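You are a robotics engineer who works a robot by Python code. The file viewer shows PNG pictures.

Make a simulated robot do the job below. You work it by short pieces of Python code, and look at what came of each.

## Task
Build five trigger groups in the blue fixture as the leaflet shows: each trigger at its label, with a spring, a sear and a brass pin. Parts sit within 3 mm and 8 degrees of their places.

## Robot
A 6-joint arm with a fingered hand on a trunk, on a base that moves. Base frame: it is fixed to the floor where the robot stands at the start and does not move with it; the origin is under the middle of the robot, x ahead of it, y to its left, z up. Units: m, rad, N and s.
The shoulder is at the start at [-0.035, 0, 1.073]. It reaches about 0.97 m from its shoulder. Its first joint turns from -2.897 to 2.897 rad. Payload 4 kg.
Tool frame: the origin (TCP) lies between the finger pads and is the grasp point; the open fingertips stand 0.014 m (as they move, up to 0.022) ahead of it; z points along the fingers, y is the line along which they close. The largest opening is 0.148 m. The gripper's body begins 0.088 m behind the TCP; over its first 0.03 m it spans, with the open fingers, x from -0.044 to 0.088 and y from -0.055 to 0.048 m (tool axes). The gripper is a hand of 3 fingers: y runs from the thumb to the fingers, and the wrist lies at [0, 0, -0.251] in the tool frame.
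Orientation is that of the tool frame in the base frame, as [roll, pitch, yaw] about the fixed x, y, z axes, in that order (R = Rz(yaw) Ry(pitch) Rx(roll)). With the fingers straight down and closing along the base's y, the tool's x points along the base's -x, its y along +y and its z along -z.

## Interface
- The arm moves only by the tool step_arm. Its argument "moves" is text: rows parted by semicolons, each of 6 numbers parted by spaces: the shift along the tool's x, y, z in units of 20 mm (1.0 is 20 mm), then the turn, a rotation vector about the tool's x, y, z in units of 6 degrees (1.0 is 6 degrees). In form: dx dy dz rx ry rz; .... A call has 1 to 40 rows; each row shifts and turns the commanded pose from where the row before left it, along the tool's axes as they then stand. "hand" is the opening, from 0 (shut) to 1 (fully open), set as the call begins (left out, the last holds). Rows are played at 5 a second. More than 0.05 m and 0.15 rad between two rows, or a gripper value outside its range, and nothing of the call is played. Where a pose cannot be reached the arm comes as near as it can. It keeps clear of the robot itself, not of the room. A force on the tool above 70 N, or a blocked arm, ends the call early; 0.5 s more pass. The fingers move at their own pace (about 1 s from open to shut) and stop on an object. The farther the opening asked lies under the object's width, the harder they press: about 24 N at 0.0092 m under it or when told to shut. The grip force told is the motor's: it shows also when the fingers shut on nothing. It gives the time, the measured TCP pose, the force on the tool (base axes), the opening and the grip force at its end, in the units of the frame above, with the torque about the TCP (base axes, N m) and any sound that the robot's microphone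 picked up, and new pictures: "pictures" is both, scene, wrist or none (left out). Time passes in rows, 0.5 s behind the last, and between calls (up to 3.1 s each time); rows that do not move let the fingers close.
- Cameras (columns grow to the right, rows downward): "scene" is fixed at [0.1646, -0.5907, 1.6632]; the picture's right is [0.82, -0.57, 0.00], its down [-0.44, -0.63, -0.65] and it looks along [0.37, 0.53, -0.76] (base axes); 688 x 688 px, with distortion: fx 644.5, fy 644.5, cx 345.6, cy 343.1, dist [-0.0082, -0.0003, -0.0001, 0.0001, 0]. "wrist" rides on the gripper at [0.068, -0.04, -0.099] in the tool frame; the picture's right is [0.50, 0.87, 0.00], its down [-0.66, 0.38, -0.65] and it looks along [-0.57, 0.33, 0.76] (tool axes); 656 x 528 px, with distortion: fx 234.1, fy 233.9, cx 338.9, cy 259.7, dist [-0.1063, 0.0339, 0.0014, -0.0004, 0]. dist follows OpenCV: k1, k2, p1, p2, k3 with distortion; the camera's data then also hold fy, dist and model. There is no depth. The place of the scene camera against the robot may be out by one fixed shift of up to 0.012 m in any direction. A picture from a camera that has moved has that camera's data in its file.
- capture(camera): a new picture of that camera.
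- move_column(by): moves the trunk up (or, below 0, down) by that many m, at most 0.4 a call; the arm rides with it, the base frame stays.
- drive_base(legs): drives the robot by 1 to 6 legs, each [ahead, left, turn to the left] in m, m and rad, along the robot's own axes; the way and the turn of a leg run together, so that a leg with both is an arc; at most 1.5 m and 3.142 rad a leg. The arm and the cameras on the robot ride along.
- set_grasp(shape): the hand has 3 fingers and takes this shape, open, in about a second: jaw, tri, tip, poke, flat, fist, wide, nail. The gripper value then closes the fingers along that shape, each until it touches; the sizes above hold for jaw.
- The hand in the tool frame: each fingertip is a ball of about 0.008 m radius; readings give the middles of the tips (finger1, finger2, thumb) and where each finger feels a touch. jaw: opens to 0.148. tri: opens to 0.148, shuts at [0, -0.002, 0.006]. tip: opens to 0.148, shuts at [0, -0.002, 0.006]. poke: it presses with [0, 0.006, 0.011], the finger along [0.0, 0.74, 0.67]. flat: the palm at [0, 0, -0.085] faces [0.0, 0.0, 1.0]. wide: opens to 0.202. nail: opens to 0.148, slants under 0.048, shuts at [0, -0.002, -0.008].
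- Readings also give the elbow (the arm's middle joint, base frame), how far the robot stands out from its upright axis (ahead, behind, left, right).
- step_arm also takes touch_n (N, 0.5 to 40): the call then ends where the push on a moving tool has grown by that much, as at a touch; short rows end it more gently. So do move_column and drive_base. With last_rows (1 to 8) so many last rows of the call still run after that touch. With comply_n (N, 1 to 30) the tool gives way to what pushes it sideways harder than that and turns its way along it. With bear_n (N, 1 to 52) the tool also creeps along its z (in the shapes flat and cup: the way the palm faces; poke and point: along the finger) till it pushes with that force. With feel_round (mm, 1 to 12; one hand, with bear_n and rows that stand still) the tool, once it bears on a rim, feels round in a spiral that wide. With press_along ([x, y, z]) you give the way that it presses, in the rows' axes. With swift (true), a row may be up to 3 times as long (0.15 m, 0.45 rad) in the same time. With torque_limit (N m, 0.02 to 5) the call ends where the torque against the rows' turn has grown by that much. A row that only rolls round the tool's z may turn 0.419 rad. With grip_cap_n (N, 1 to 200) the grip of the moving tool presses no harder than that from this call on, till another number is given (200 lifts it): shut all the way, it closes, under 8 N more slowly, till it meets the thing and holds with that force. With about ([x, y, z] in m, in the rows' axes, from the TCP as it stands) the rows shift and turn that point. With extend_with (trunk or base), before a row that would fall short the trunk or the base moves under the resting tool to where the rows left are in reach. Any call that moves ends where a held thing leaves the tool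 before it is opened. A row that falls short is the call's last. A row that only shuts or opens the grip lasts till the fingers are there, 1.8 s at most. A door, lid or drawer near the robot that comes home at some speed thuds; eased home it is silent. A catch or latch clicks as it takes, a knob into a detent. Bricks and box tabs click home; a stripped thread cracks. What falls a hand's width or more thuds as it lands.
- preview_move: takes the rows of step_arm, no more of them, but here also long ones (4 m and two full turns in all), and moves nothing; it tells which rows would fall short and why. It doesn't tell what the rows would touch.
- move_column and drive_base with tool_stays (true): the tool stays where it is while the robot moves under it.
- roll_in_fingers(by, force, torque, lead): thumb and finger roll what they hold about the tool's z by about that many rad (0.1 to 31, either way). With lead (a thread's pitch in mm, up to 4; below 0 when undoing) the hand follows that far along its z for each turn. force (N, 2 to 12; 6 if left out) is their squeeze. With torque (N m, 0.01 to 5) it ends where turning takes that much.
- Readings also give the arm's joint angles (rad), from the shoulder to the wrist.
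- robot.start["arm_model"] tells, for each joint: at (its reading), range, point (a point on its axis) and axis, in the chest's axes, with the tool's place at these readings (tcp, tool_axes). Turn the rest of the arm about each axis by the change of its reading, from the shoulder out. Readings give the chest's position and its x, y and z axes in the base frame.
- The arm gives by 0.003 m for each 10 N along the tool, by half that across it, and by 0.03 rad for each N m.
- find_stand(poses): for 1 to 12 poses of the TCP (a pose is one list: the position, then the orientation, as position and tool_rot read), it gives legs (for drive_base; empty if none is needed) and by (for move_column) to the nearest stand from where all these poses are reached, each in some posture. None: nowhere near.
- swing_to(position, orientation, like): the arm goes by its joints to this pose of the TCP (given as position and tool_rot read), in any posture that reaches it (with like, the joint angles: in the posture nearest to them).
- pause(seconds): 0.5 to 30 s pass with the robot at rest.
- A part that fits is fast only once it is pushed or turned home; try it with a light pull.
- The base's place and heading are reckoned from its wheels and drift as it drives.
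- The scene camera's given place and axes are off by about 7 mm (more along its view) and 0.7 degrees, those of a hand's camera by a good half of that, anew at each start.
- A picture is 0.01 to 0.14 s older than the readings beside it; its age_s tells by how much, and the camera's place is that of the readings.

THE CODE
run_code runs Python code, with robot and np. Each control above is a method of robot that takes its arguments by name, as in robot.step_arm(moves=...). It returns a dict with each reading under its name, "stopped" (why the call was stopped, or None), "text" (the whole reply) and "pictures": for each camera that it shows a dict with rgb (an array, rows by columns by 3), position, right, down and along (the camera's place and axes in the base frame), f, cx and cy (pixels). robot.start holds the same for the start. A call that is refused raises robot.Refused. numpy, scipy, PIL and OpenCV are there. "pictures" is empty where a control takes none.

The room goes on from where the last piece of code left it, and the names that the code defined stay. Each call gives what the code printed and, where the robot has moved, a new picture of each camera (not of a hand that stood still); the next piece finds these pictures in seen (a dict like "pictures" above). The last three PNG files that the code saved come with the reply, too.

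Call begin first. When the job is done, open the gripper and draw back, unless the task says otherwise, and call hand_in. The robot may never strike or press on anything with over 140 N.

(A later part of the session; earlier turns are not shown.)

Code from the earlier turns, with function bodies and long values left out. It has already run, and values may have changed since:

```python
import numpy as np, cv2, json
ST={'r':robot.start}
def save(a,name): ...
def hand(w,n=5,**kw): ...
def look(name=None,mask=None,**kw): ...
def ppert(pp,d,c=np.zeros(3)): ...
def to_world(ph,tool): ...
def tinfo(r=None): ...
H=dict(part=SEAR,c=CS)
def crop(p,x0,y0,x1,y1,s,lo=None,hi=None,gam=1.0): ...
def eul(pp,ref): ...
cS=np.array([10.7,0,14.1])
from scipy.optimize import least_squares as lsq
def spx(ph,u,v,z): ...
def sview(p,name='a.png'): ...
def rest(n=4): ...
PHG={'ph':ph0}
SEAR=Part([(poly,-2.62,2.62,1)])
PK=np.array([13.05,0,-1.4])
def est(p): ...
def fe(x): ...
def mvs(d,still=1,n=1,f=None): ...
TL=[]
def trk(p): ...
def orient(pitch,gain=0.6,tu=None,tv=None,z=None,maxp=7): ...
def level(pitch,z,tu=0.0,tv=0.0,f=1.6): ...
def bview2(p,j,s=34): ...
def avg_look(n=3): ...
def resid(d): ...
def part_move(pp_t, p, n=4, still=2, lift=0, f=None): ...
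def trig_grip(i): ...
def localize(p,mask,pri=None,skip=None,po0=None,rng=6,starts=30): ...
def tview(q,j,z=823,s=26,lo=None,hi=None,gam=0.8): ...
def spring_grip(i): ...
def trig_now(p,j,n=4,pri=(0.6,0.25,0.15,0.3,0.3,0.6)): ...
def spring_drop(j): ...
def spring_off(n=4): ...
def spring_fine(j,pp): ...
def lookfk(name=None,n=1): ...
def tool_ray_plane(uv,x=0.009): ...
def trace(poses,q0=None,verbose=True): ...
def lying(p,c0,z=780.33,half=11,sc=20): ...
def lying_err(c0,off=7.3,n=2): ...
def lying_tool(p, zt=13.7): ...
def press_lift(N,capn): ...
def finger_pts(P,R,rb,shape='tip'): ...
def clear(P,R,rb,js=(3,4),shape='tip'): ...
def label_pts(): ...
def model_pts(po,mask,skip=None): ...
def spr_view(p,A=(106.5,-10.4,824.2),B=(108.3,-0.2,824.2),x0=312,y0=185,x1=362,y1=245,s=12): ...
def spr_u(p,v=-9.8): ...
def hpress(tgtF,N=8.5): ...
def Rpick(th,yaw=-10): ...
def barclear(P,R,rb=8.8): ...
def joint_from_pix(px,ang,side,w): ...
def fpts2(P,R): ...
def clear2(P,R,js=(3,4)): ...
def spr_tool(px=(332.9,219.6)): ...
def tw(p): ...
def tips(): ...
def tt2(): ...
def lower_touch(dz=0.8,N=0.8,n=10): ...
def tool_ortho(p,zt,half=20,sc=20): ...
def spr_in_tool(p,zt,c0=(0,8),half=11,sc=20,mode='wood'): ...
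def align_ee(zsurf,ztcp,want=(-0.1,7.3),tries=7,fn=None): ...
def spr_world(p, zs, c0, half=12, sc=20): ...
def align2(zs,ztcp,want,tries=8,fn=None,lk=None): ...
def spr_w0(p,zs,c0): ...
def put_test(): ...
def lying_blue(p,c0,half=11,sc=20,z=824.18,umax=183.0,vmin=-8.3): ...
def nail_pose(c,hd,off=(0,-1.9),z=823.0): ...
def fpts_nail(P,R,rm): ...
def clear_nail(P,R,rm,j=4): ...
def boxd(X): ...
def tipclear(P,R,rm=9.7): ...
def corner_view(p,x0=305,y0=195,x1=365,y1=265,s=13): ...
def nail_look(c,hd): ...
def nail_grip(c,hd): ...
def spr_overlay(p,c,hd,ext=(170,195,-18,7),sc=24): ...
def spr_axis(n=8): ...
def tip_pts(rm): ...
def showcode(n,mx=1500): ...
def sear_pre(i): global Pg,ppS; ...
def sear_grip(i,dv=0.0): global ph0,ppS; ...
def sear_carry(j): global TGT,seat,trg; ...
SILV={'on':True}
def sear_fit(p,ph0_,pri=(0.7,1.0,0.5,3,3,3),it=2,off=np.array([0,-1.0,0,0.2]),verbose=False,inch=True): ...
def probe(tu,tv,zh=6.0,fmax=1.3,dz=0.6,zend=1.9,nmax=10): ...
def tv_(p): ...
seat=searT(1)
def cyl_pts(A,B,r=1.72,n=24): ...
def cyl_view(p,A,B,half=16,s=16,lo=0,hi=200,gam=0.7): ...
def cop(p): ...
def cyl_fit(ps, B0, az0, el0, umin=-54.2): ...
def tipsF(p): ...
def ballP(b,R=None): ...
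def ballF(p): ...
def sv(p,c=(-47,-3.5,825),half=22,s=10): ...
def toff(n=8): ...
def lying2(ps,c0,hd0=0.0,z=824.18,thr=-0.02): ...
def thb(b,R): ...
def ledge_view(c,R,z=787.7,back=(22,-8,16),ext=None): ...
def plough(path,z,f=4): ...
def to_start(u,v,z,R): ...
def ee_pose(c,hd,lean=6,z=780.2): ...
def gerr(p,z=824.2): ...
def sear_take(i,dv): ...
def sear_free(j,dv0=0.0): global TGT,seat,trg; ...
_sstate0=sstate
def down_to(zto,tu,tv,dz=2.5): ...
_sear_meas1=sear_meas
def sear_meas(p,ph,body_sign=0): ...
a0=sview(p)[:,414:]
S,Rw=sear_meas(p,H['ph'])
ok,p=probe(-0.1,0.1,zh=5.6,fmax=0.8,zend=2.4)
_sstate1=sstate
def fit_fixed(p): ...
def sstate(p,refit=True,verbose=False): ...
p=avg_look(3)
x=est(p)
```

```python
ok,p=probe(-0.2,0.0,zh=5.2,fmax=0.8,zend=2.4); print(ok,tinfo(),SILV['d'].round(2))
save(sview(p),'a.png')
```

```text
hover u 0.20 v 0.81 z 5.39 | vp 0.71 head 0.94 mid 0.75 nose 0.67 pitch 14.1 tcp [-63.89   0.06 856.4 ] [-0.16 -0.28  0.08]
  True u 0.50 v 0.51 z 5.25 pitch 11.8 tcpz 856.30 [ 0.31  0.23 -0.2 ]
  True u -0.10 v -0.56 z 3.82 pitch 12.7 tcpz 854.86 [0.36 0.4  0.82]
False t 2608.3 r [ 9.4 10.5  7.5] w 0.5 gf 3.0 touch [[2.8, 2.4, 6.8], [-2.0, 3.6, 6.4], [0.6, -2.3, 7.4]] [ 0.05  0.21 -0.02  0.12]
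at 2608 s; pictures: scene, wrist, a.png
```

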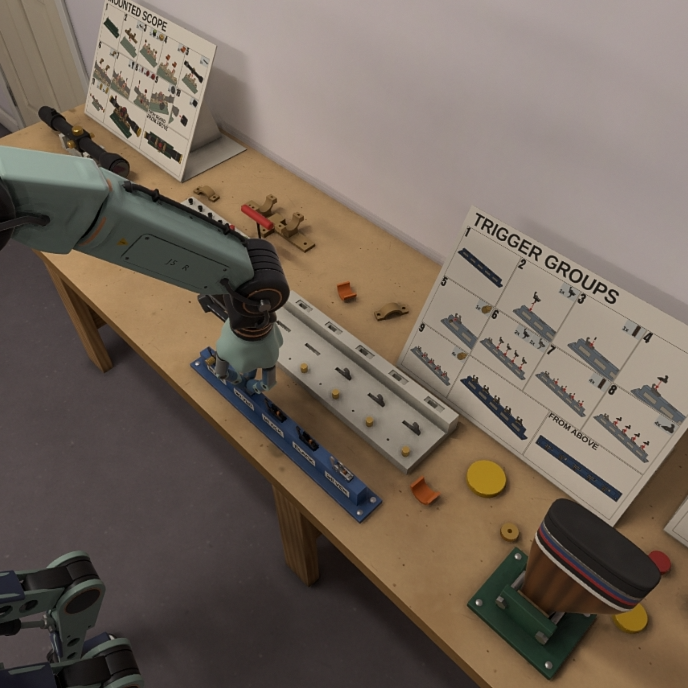

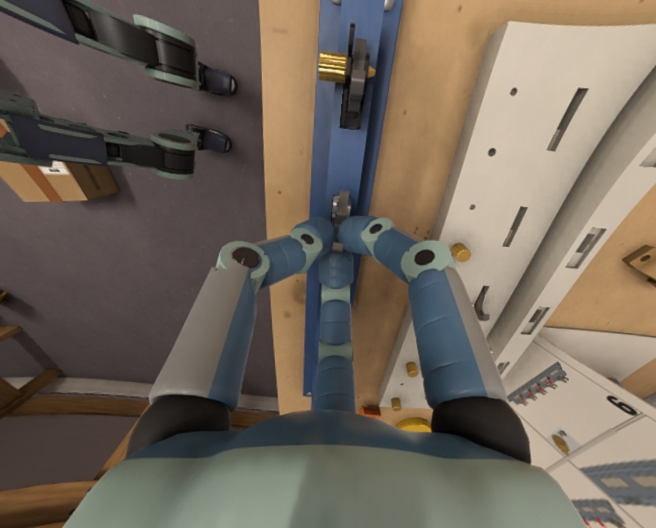

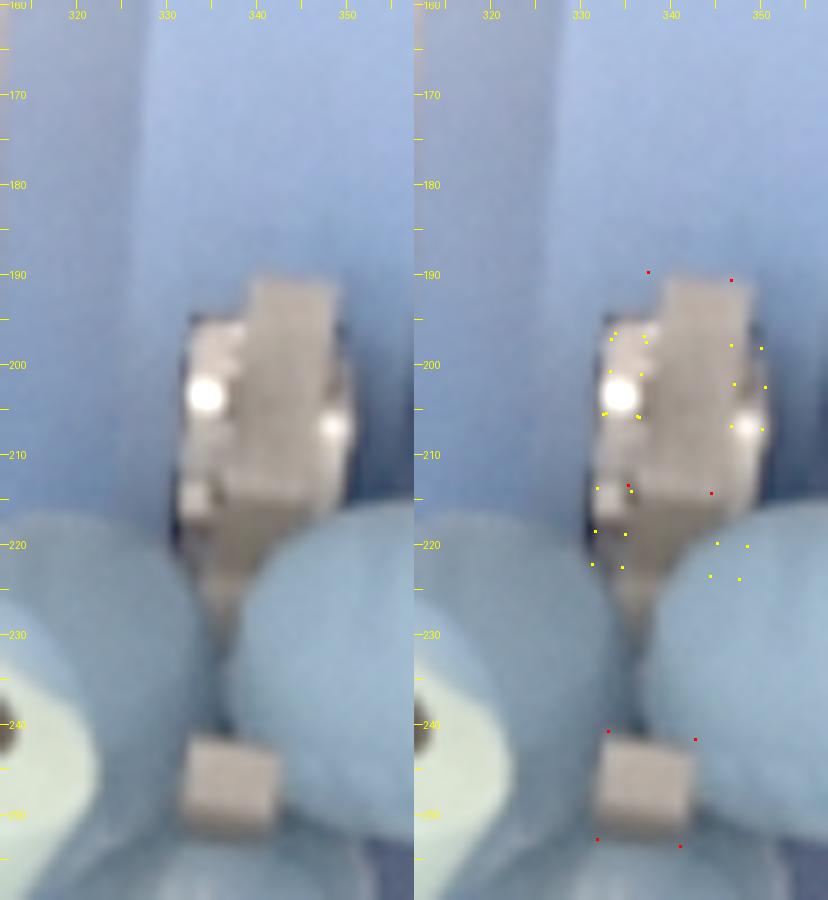

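```python
import inspect
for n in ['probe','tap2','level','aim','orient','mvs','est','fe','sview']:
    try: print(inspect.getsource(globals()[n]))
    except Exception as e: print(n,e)
```

```text
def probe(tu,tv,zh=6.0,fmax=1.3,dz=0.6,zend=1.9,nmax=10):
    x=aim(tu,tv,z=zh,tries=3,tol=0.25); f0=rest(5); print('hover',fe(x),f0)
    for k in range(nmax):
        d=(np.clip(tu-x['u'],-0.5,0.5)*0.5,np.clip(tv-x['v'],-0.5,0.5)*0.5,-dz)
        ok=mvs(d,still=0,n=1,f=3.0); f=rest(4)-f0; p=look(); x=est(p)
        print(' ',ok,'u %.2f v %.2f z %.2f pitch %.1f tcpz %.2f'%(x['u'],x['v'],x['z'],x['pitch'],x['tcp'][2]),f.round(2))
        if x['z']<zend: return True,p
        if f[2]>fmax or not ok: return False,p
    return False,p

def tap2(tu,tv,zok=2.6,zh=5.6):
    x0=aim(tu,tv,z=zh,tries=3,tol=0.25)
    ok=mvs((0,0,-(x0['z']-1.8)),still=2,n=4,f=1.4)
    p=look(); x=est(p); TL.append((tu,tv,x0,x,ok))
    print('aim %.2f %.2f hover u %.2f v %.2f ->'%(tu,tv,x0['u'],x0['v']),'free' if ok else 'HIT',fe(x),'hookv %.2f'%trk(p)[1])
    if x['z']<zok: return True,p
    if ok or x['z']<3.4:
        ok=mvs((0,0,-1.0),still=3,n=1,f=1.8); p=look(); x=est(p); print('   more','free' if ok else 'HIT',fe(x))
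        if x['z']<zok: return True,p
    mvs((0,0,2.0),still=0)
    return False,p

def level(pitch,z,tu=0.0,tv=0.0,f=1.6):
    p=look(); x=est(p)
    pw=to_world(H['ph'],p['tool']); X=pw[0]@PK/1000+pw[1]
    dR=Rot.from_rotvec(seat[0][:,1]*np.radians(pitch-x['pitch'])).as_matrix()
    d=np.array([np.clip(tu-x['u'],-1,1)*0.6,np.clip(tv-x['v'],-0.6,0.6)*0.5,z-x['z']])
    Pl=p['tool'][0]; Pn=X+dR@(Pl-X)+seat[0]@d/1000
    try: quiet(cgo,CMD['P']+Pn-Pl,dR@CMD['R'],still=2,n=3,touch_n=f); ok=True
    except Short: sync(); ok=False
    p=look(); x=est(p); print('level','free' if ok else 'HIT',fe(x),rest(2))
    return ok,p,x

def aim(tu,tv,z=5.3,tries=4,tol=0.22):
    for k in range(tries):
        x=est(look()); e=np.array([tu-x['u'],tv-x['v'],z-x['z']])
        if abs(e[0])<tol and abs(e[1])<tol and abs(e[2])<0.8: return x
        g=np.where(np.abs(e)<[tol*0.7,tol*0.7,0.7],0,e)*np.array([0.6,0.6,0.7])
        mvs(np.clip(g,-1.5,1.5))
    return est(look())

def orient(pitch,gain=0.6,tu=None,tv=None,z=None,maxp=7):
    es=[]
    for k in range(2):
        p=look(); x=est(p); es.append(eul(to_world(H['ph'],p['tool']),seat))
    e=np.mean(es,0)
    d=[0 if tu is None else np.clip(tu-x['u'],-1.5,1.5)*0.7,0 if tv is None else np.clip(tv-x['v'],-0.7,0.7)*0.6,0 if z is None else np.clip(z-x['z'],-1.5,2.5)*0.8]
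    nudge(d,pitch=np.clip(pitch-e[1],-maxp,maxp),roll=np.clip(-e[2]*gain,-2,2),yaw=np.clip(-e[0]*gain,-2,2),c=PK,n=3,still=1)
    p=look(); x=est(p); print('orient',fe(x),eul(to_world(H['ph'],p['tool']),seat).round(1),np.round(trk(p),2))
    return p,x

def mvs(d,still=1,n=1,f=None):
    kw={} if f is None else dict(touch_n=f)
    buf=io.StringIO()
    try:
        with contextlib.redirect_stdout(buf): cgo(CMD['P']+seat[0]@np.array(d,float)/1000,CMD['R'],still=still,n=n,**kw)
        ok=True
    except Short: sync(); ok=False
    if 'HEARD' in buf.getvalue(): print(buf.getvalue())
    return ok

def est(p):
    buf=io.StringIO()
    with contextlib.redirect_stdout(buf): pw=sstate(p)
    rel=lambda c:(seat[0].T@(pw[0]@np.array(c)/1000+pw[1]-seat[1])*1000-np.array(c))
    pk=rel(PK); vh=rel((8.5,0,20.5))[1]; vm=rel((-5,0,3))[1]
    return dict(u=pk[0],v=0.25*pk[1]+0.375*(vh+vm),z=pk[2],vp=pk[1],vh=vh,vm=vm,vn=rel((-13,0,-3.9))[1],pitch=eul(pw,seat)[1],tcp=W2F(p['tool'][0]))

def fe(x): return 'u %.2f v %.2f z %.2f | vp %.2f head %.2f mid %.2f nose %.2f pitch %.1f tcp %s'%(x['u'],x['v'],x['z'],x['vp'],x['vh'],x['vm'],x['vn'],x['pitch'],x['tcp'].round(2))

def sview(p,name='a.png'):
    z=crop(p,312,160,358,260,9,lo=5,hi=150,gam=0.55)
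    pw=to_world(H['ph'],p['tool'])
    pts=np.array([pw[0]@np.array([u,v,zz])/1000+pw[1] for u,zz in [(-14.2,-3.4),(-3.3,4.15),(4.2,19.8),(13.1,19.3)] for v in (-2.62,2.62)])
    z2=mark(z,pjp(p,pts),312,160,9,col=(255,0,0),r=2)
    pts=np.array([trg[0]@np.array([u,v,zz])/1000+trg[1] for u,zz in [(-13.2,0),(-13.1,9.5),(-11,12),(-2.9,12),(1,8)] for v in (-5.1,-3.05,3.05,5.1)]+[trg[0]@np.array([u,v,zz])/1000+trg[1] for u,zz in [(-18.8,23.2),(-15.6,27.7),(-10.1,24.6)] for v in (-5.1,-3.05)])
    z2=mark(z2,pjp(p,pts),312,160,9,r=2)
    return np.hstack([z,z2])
at 2608 s; pictures: none, as the robot has not moved
```

```python
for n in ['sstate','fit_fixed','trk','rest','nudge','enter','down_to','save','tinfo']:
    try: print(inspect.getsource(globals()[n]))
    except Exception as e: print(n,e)
p=look(); x=est(p); print(fe(x), rest(4))
save(sview(p))
```

```text
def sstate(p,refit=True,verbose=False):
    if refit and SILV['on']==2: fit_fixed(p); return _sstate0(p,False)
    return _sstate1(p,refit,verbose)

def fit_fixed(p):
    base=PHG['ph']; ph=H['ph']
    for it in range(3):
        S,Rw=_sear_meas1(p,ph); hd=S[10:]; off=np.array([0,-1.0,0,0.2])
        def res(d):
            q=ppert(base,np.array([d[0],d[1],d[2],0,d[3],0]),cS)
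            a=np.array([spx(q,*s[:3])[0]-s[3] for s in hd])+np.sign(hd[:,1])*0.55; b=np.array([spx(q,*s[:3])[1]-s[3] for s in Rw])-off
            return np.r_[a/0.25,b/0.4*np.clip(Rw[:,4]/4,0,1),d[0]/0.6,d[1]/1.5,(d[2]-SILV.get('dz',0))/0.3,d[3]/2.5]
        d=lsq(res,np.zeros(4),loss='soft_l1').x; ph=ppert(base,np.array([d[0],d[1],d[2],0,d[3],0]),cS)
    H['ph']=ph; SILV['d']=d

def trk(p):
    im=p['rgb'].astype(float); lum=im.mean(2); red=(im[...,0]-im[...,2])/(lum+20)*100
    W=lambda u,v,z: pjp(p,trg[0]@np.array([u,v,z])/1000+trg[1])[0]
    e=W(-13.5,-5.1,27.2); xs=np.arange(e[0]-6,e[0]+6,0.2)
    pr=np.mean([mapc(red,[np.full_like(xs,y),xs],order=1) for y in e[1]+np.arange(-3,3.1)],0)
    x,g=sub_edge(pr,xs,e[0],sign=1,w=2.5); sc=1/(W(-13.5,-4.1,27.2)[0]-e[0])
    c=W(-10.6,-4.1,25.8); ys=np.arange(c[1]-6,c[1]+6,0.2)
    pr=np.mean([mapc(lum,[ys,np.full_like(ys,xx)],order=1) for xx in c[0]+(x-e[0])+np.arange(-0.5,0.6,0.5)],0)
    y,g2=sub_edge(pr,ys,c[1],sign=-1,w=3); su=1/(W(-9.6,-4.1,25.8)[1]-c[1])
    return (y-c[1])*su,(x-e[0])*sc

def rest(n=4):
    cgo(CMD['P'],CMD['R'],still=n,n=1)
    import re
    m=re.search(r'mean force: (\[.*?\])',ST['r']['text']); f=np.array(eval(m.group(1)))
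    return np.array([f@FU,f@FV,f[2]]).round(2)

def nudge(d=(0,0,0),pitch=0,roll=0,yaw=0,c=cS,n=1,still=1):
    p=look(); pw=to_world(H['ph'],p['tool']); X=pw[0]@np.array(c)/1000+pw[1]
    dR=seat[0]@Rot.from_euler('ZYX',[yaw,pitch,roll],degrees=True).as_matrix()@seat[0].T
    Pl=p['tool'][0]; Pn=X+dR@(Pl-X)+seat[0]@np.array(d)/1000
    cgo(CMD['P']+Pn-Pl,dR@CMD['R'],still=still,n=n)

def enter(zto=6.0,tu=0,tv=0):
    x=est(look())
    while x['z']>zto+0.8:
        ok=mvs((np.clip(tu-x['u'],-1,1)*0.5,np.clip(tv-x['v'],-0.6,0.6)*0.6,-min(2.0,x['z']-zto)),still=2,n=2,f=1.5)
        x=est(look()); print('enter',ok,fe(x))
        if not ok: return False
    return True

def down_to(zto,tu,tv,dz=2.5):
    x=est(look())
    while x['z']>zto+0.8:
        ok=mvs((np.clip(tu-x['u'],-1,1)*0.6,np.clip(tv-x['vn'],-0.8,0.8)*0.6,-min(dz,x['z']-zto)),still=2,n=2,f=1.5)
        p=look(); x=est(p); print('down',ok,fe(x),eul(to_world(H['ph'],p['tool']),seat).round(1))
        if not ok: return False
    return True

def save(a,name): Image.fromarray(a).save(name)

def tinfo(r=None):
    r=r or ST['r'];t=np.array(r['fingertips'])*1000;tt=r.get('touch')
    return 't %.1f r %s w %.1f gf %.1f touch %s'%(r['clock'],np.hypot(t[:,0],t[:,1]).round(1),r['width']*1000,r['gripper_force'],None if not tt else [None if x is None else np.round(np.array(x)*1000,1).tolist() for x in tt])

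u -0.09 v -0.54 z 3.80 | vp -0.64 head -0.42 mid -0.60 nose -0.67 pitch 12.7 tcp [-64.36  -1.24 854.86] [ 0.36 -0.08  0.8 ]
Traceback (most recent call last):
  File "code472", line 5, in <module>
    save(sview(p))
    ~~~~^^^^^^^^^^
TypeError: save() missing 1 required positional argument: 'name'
at 2610 s; pictures: scene, wrist
```

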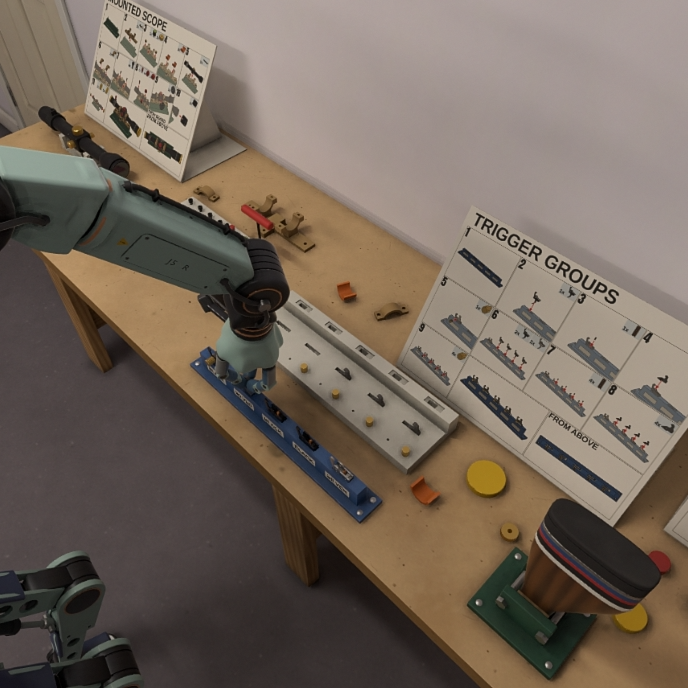

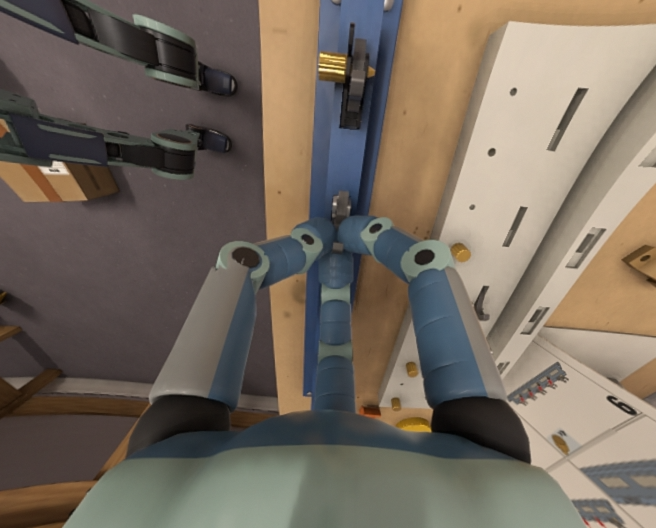

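```python
save(sview(p),'a.png')
print(PK,cS); print(SEAR if len(str(SEAR))<2500 else str(SEAR)[:2500]); print(H['ph'],PHG['ph'],SILV)
print([ (round(a,2),round(b,2),round(x0['u'],2),round(x0['v'],2),round(x['z'],2),ok) for a,b,x0,x,ok in TL])
```

```text
[13.05  0.   -1.4 ] [10.7  0.  14.1]
<Part object at 0x7fc4bb010cb0>
(array([[-0.9113,  0.4108, -0.0288],
       [ 0.4113,  0.9114, -0.0114],
       [ 0.0215, -0.0222, -0.9995]]), array([ 0.0101, -0.0028,  0.0214])) (array([[-0.9113,  0.4108, -0.0269],
       [ 0.4112,  0.9114, -0.0123],
       [ 0.0195, -0.0222, -0.9996]]), array([ 0.0101, -0.003 ,  0.0214])) {'on': 2, 'd': array([ 0.0594,  0.2246, -0.0328,  0.1181])}
[(-0.15, 0.3, np.float64(-0.43), np.float64(0.55), np.float64(2.4), True), (0.15, 0.12, np.float64(0.19), np.float64(0.16), np.float64(5.35), False), (0.15, -0.4, np.float64(0.2), np.float64(-0.64), np.float64(4.84), False), (-0.55, -0.1, np.float64(-0.38), np.float64(0.55), np.float64(3.74), False), (-1.1, -0.1, np.float64(-1.01), np.float64(0.12), np.float64(3.46), False)]
at 2610 s; pictures: a.png
```

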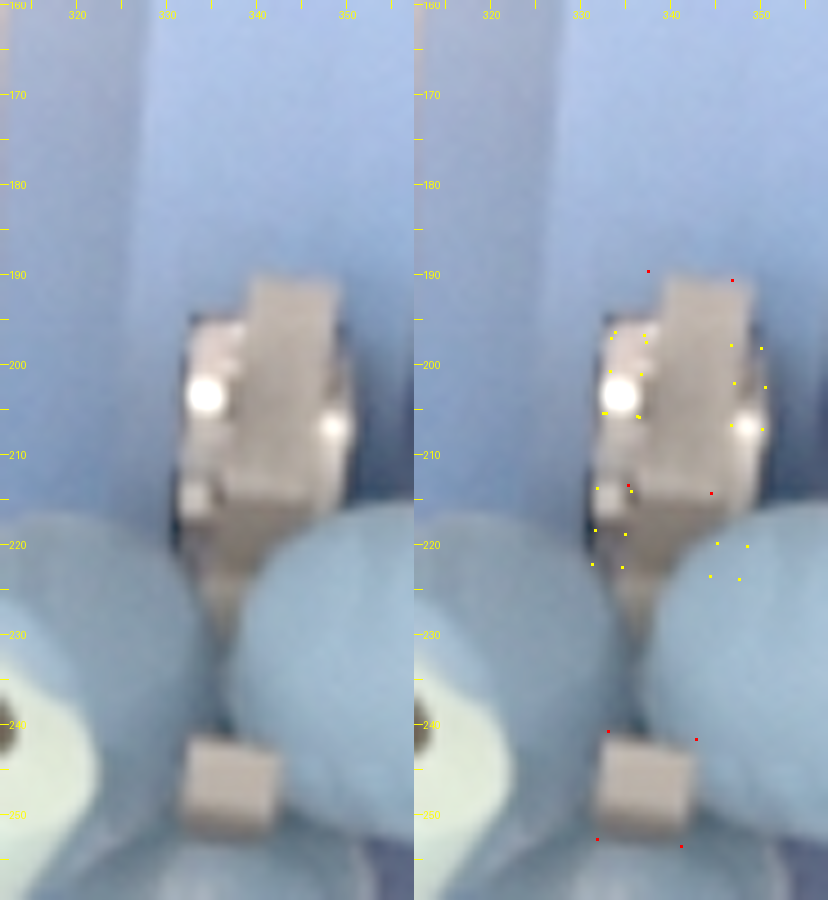

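```python
ok=mvs((0,0.15,-0.5),still=0,n=1,f=3.0); f=rest(5); p=look(); x=est(p); print(ok,fe(x),f)
save(sview(p),'a.png')
```

```text
True u -0.13 v -0.44 z 3.83 | vp -0.53 head -0.32 mid -0.49 nose -0.56 pitch 12.8 tcp [-64.38  -1.17 854.86] [0.02 0.19 1.05]
at 2611 s; pictures: scene, wrist, a.png
```

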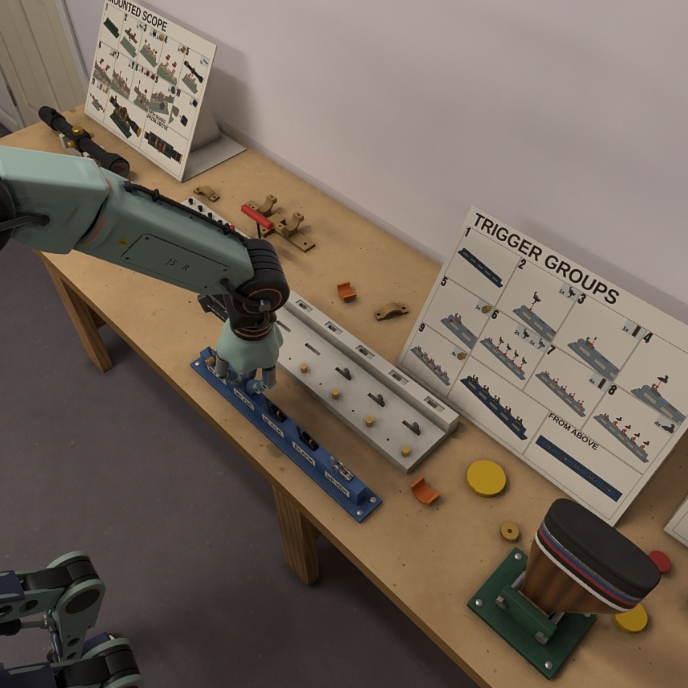

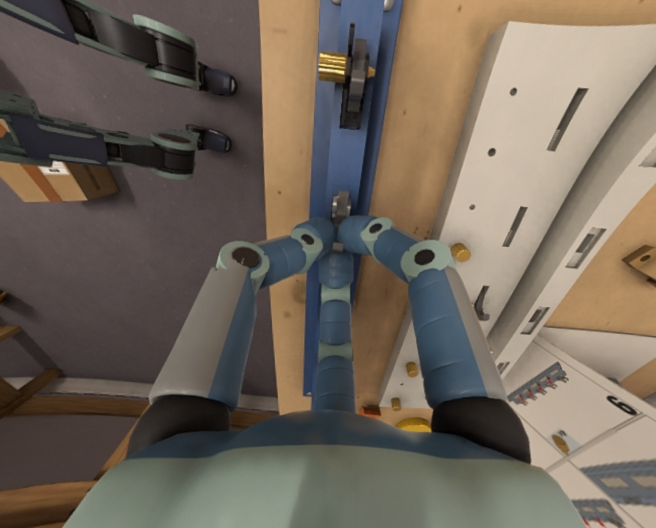

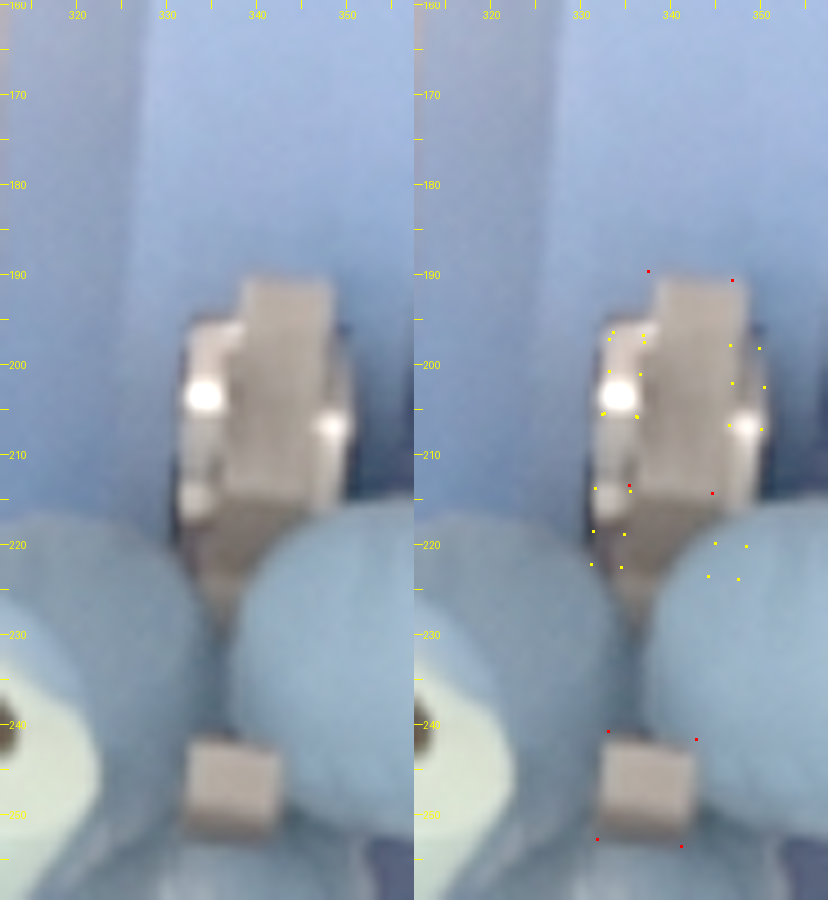

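```python
def sl(d,n=4):
    ok=mvs(d,still=0,n=2,f=3.0); f=rest(n); p=look(); x=est(p); print(d,ok,'u %.2f v %.2f z %.2f pitch %.1f tcp %s'%(x['u'],x['v'],x['z'],x['pitch'],x['tcp'].round(2)),f,np.round(trk(p),2)); return p,x,f
ims=[]
for d in [(0,0.5,0),(-0.6,0.2,0),(-0.6,0,0)]:
    p,x,f=sl(d); ims.append(sview(p)[:,414:])
    if f[2]<0.4: break
save(np.hstack(ims),'a.png')
```

```text
(0, 0.5, 0) True u -0.26 v -0.26 z 3.89 pitch 14.0 tcp [-64.46  -1.22 854.93] [-0.02  0.06  0.48] [ 1.64 -0.3 ]
(-0.6, 0.2, 0) True u -1.39 v 0.55 z 3.99 pitch 14.5 tcp [-65.17  -0.46 855.02] [ 0.31 -0.15  0.03] [ 1.59 -0.11]
at 2615 s; pictures: scene, wrist, a.png
```

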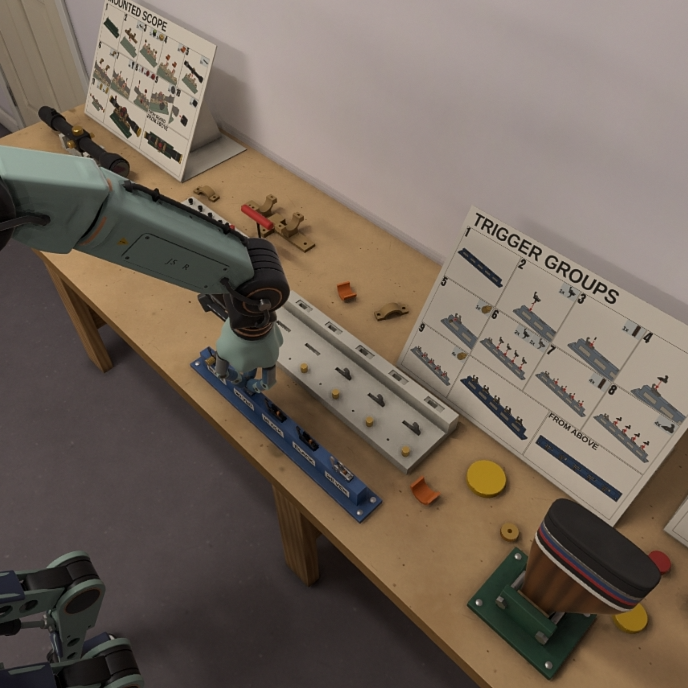

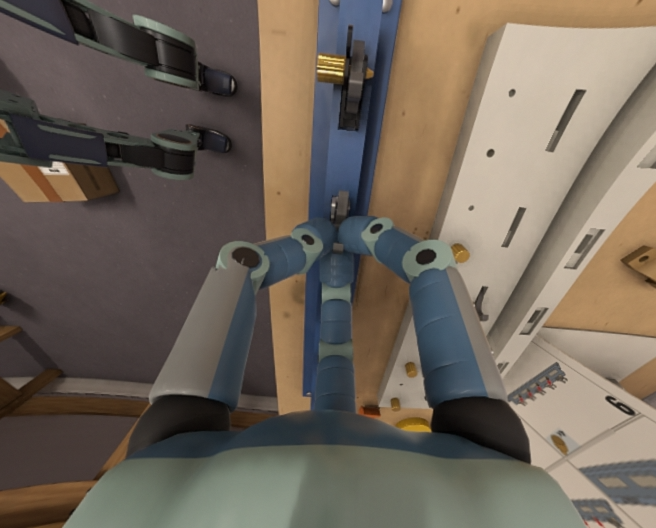

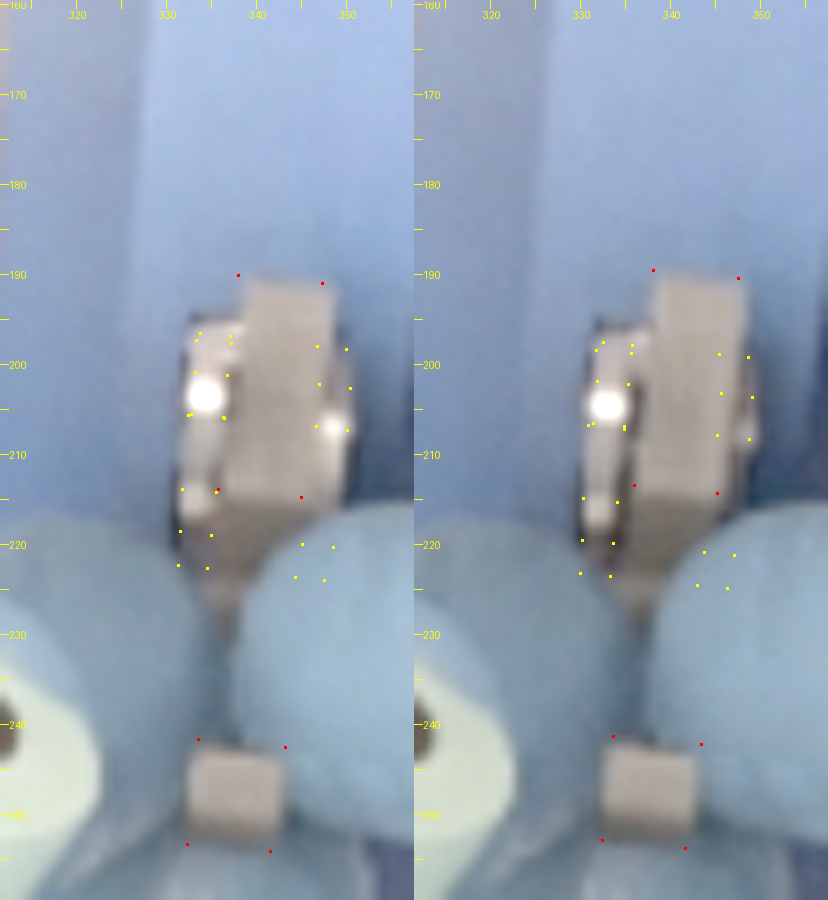

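```python
ims=[]
for d in [(0,0,-0.6),(0,0,-0.6),(0,0,-0.6)]:
    p,x,f=sl(d); ims.append(sview(p)[:,414:])
    if f[2]>0.7: break
save(np.hstack(ims),'a.png')
```

```text
(0, 0, -0.6) True u 0.61 v 0.57 z 3.07 pitch 13.5 tcp [-63.57  -0.5  854.1 ] [ 0.09 -0.13 -0.09] [ 1.92 -0.21]
(0, 0, -0.6) True u 0.15 v -0.10 z 2.27 pitch 12.8 tcp [-64.37  -1.23 853.31] [0.06 0.24 1.03] [ 1.78 -0.59]
at 2619 s; pictures: scene, wrist, a.png
```

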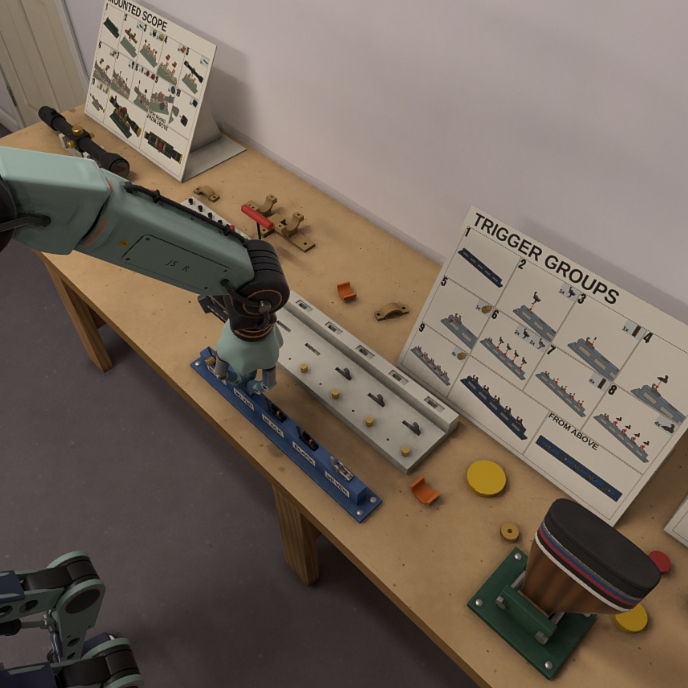

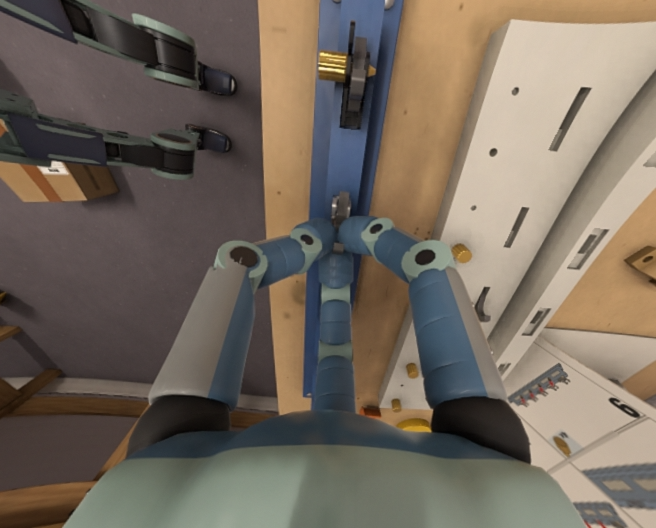

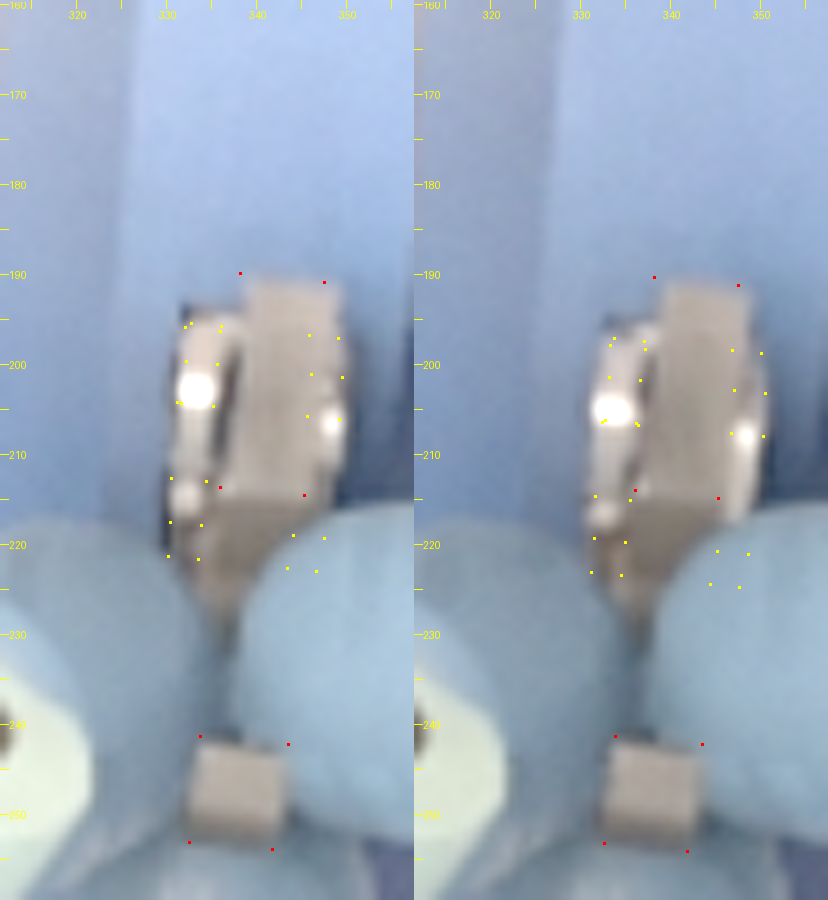

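```python
ims=[]
for pit,z in [(9,2.0),(4.5,1.5)]:
    ok,p,x=level(pit,z,tu=0.1); ims.append(sview(p)[:,414:]); print(np.round(trk(p),2),SILV['d'].round(2))
    if not ok: break
save(np.hstack(ims),'a.png')
```

```text
level free u -0.05 v 1.22 z 1.84 | vp 1.12 head 1.34 mid 1.15 nose 1.08 pitch 9.7 tcp [-65.87  -0.12 852.96] [ 0.04 -0.67  0.8 ]
[ 0.64 -0.23] [0.37 0.87 0.04 0.38]
level free u 0.16 v -0.12 z 1.44 | vp -0.19 head -0.03 mid -0.16 nose -0.21 pitch 4.2 tcp [-67.76  -1.03 852.49] [-0.14  0.15  0.31]
[-0.04 -0.9 ] [0.15 0.4  0.01 0.81]
at 2623 s; pictures: scene, wrist, a.png
```

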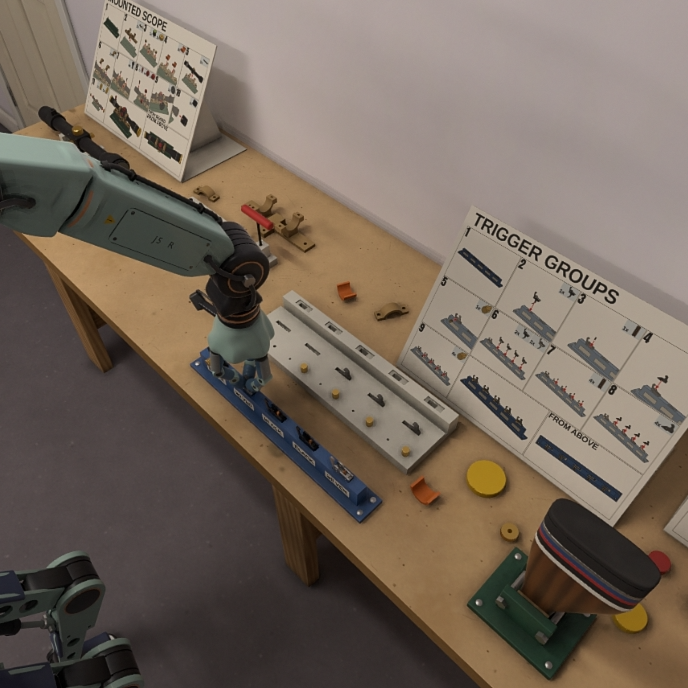

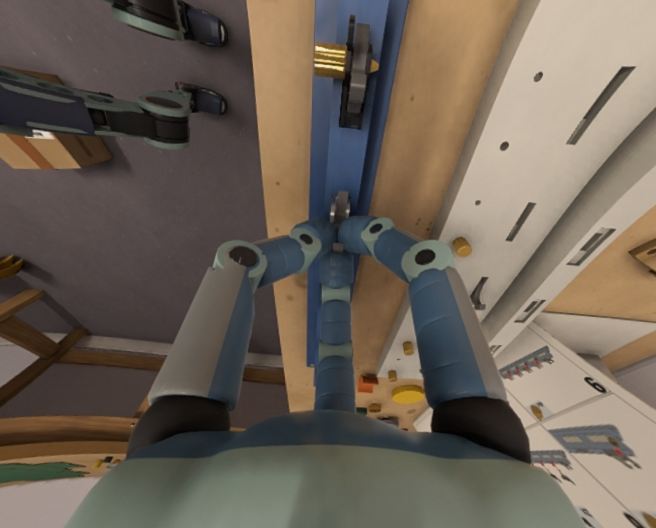

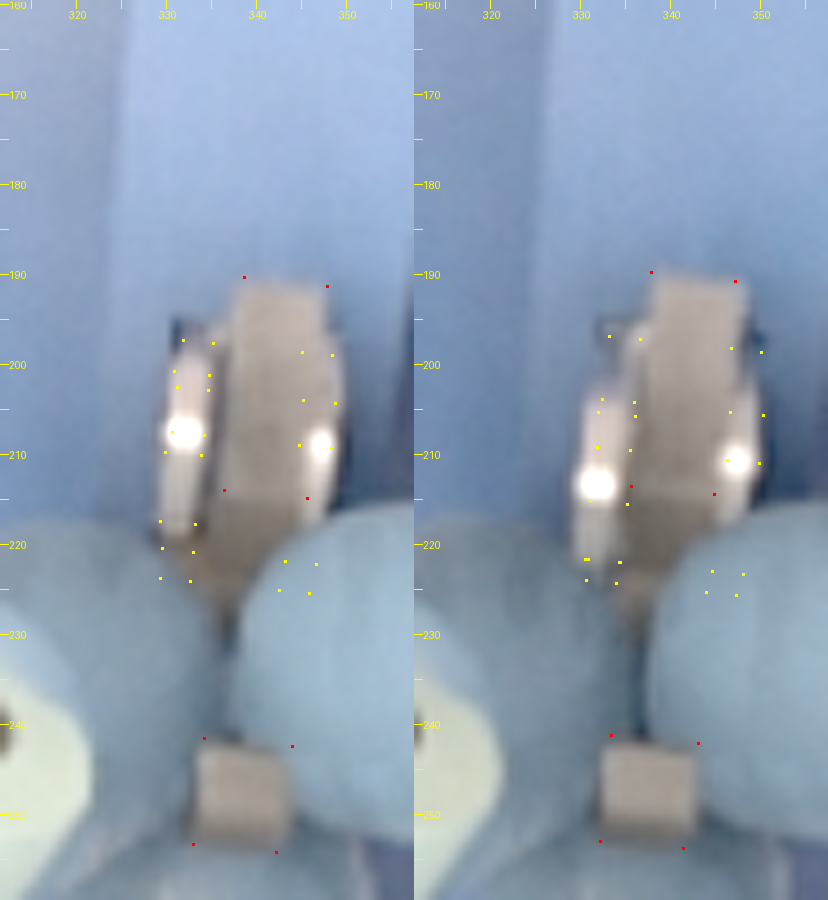

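```python
ims=[]
ok,p,x=level(1,0.9,tu=0.1,tv=0.1); ims.append(sview(p)[:,414:]); print(np.round(trk(p),2),SILV['d'].round(2))
if ok:
    for k in range(3):
        p,x,f=sl((np.clip(-x['u'],-.5,.5)*0.4,np.clip(-x['v'],-.5,.5)*0.4,-0.55)); ims.append(sview(p)[:,414:])
        if f[2]>0.8: break
save(np.hstack(ims),'a.png')
```

```text
level free u 0.16 v 0.44 z 0.54 | vp 0.36 head 0.56 mid 0.38 nose 0.30 pitch 0.2 tcp [-69.22  -0.34 851.45] [ 0.02 -0.51 -0.04]
[ 0.07 -0.41] [0.12 0.3  0.01 0.06]
(np.float64(-0.06297924799416492), np.float64(-0.17680329405013243), -0.55) True u 0.05 v 0.19 z 0.15 pitch 0.2 tcp [-69.37  -0.18 851.07] [-0.46  0.25  2.  ] [ 0.02 -0.37]
at 2627 s; pictures: scene, wrist, a.png
```

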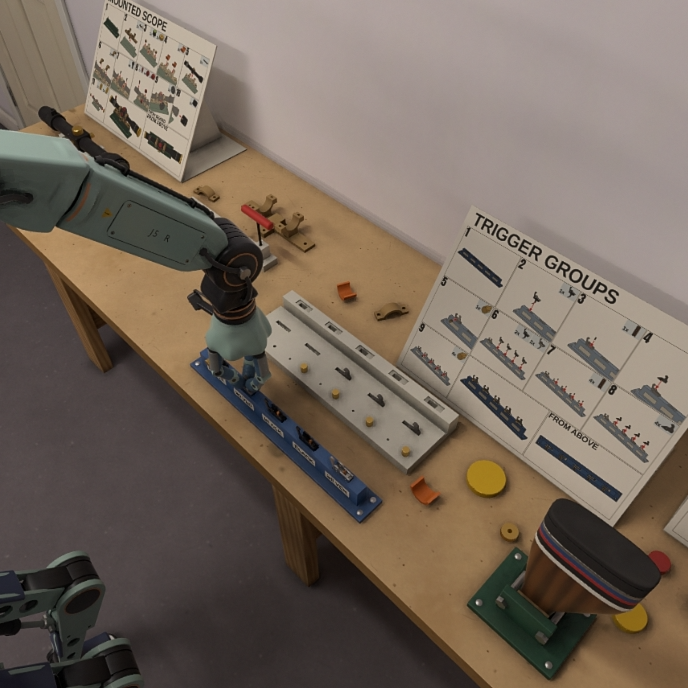

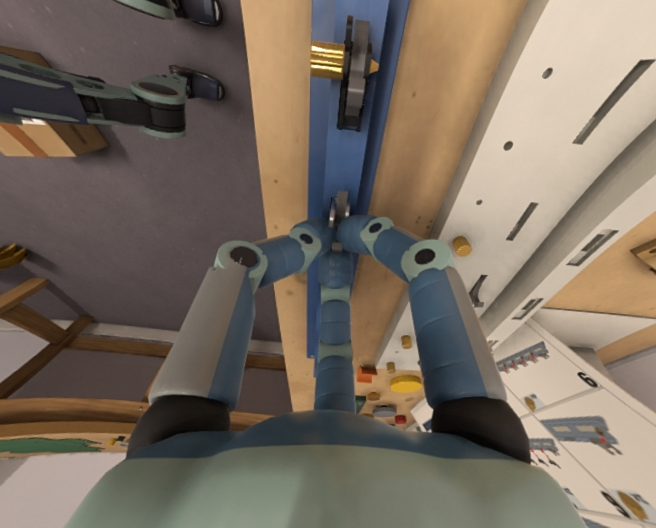

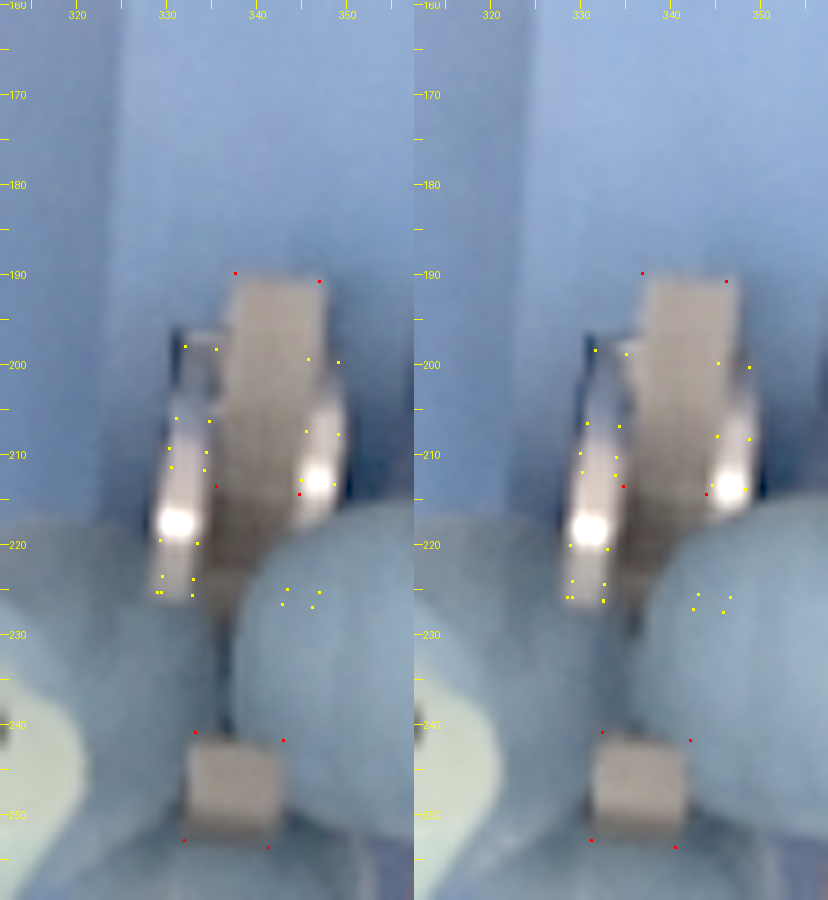

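```python
p,x,f=sl((0.1,0,0.3))
hand(0.07,3); print(tinfo(),ST['r']['stopped'])
hand(0.11,2); print(tinfo(),ST['r']['stopped'])
p=look(); z1=sview(p)[:,414:]
print(mvs((0,0,12),still=1,n=6,f=2.0)); p=look(); z2=crop(p,312,160,358,260,9,lo=5,hi=150,gam=0.55)
save(np.hstack([z1,z2]),'a.png')
```

```text
(0.1, 0, 0.3) True u -0.01 v -0.60 z 0.07 pitch 0.7 tcp [-69.52  -1.08 850.92] [ 0.11 -0.04  0.13] [-0.18 -0.62]
t 2630.1 r [13.5 13.8 12.6] w 9.7 gf 0.1 touch None None
t 2630.9 r [15.7 16.3 17.1] w 14.6 gf 0.1 touch None None
True
at 2633 s; pictures: scene, wrist, a.png
```

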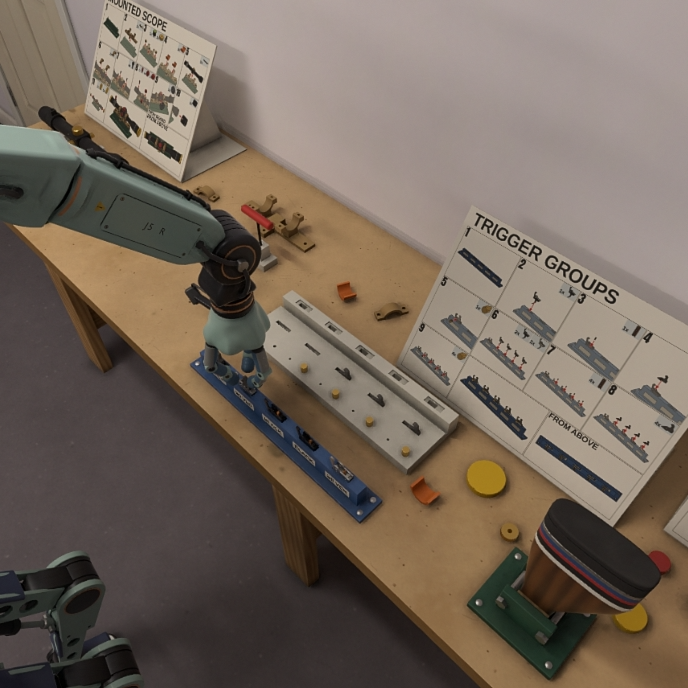

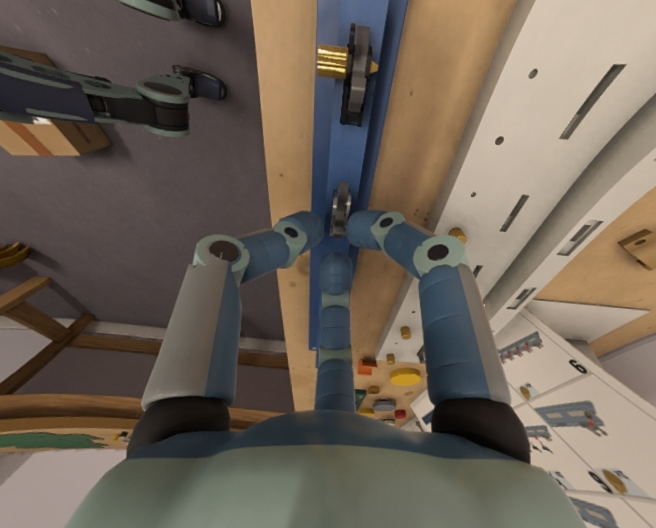

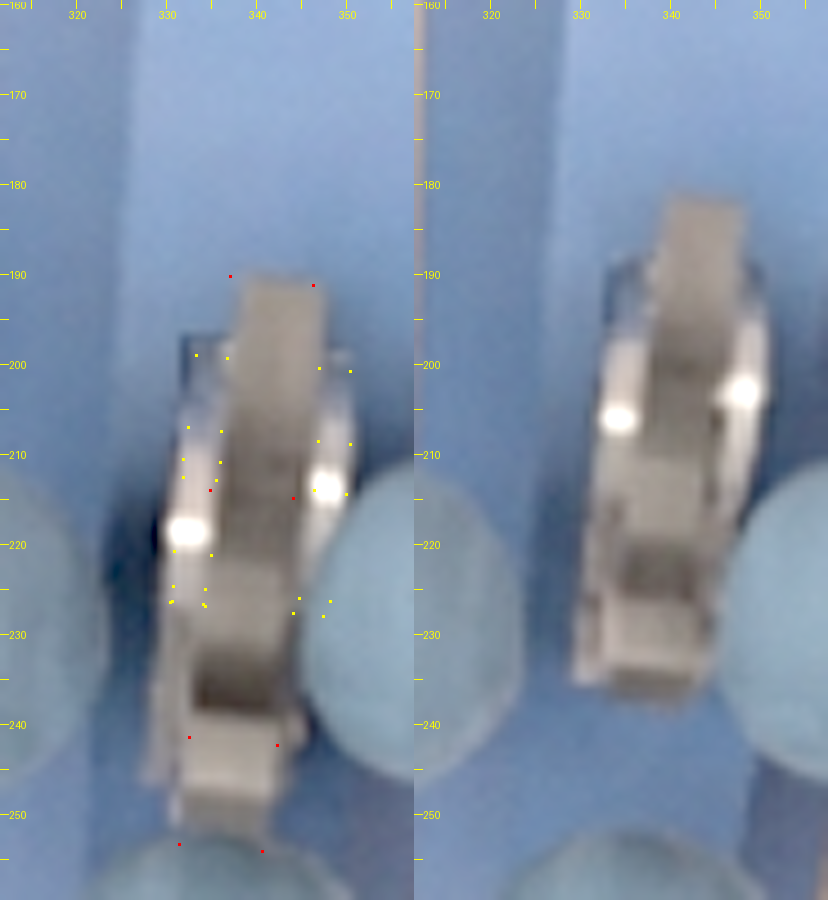

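```python
print(mvs((0,0,24),still=1,n=4))
```

```text
True
at 2634 s; pictures: scene, wrist
```

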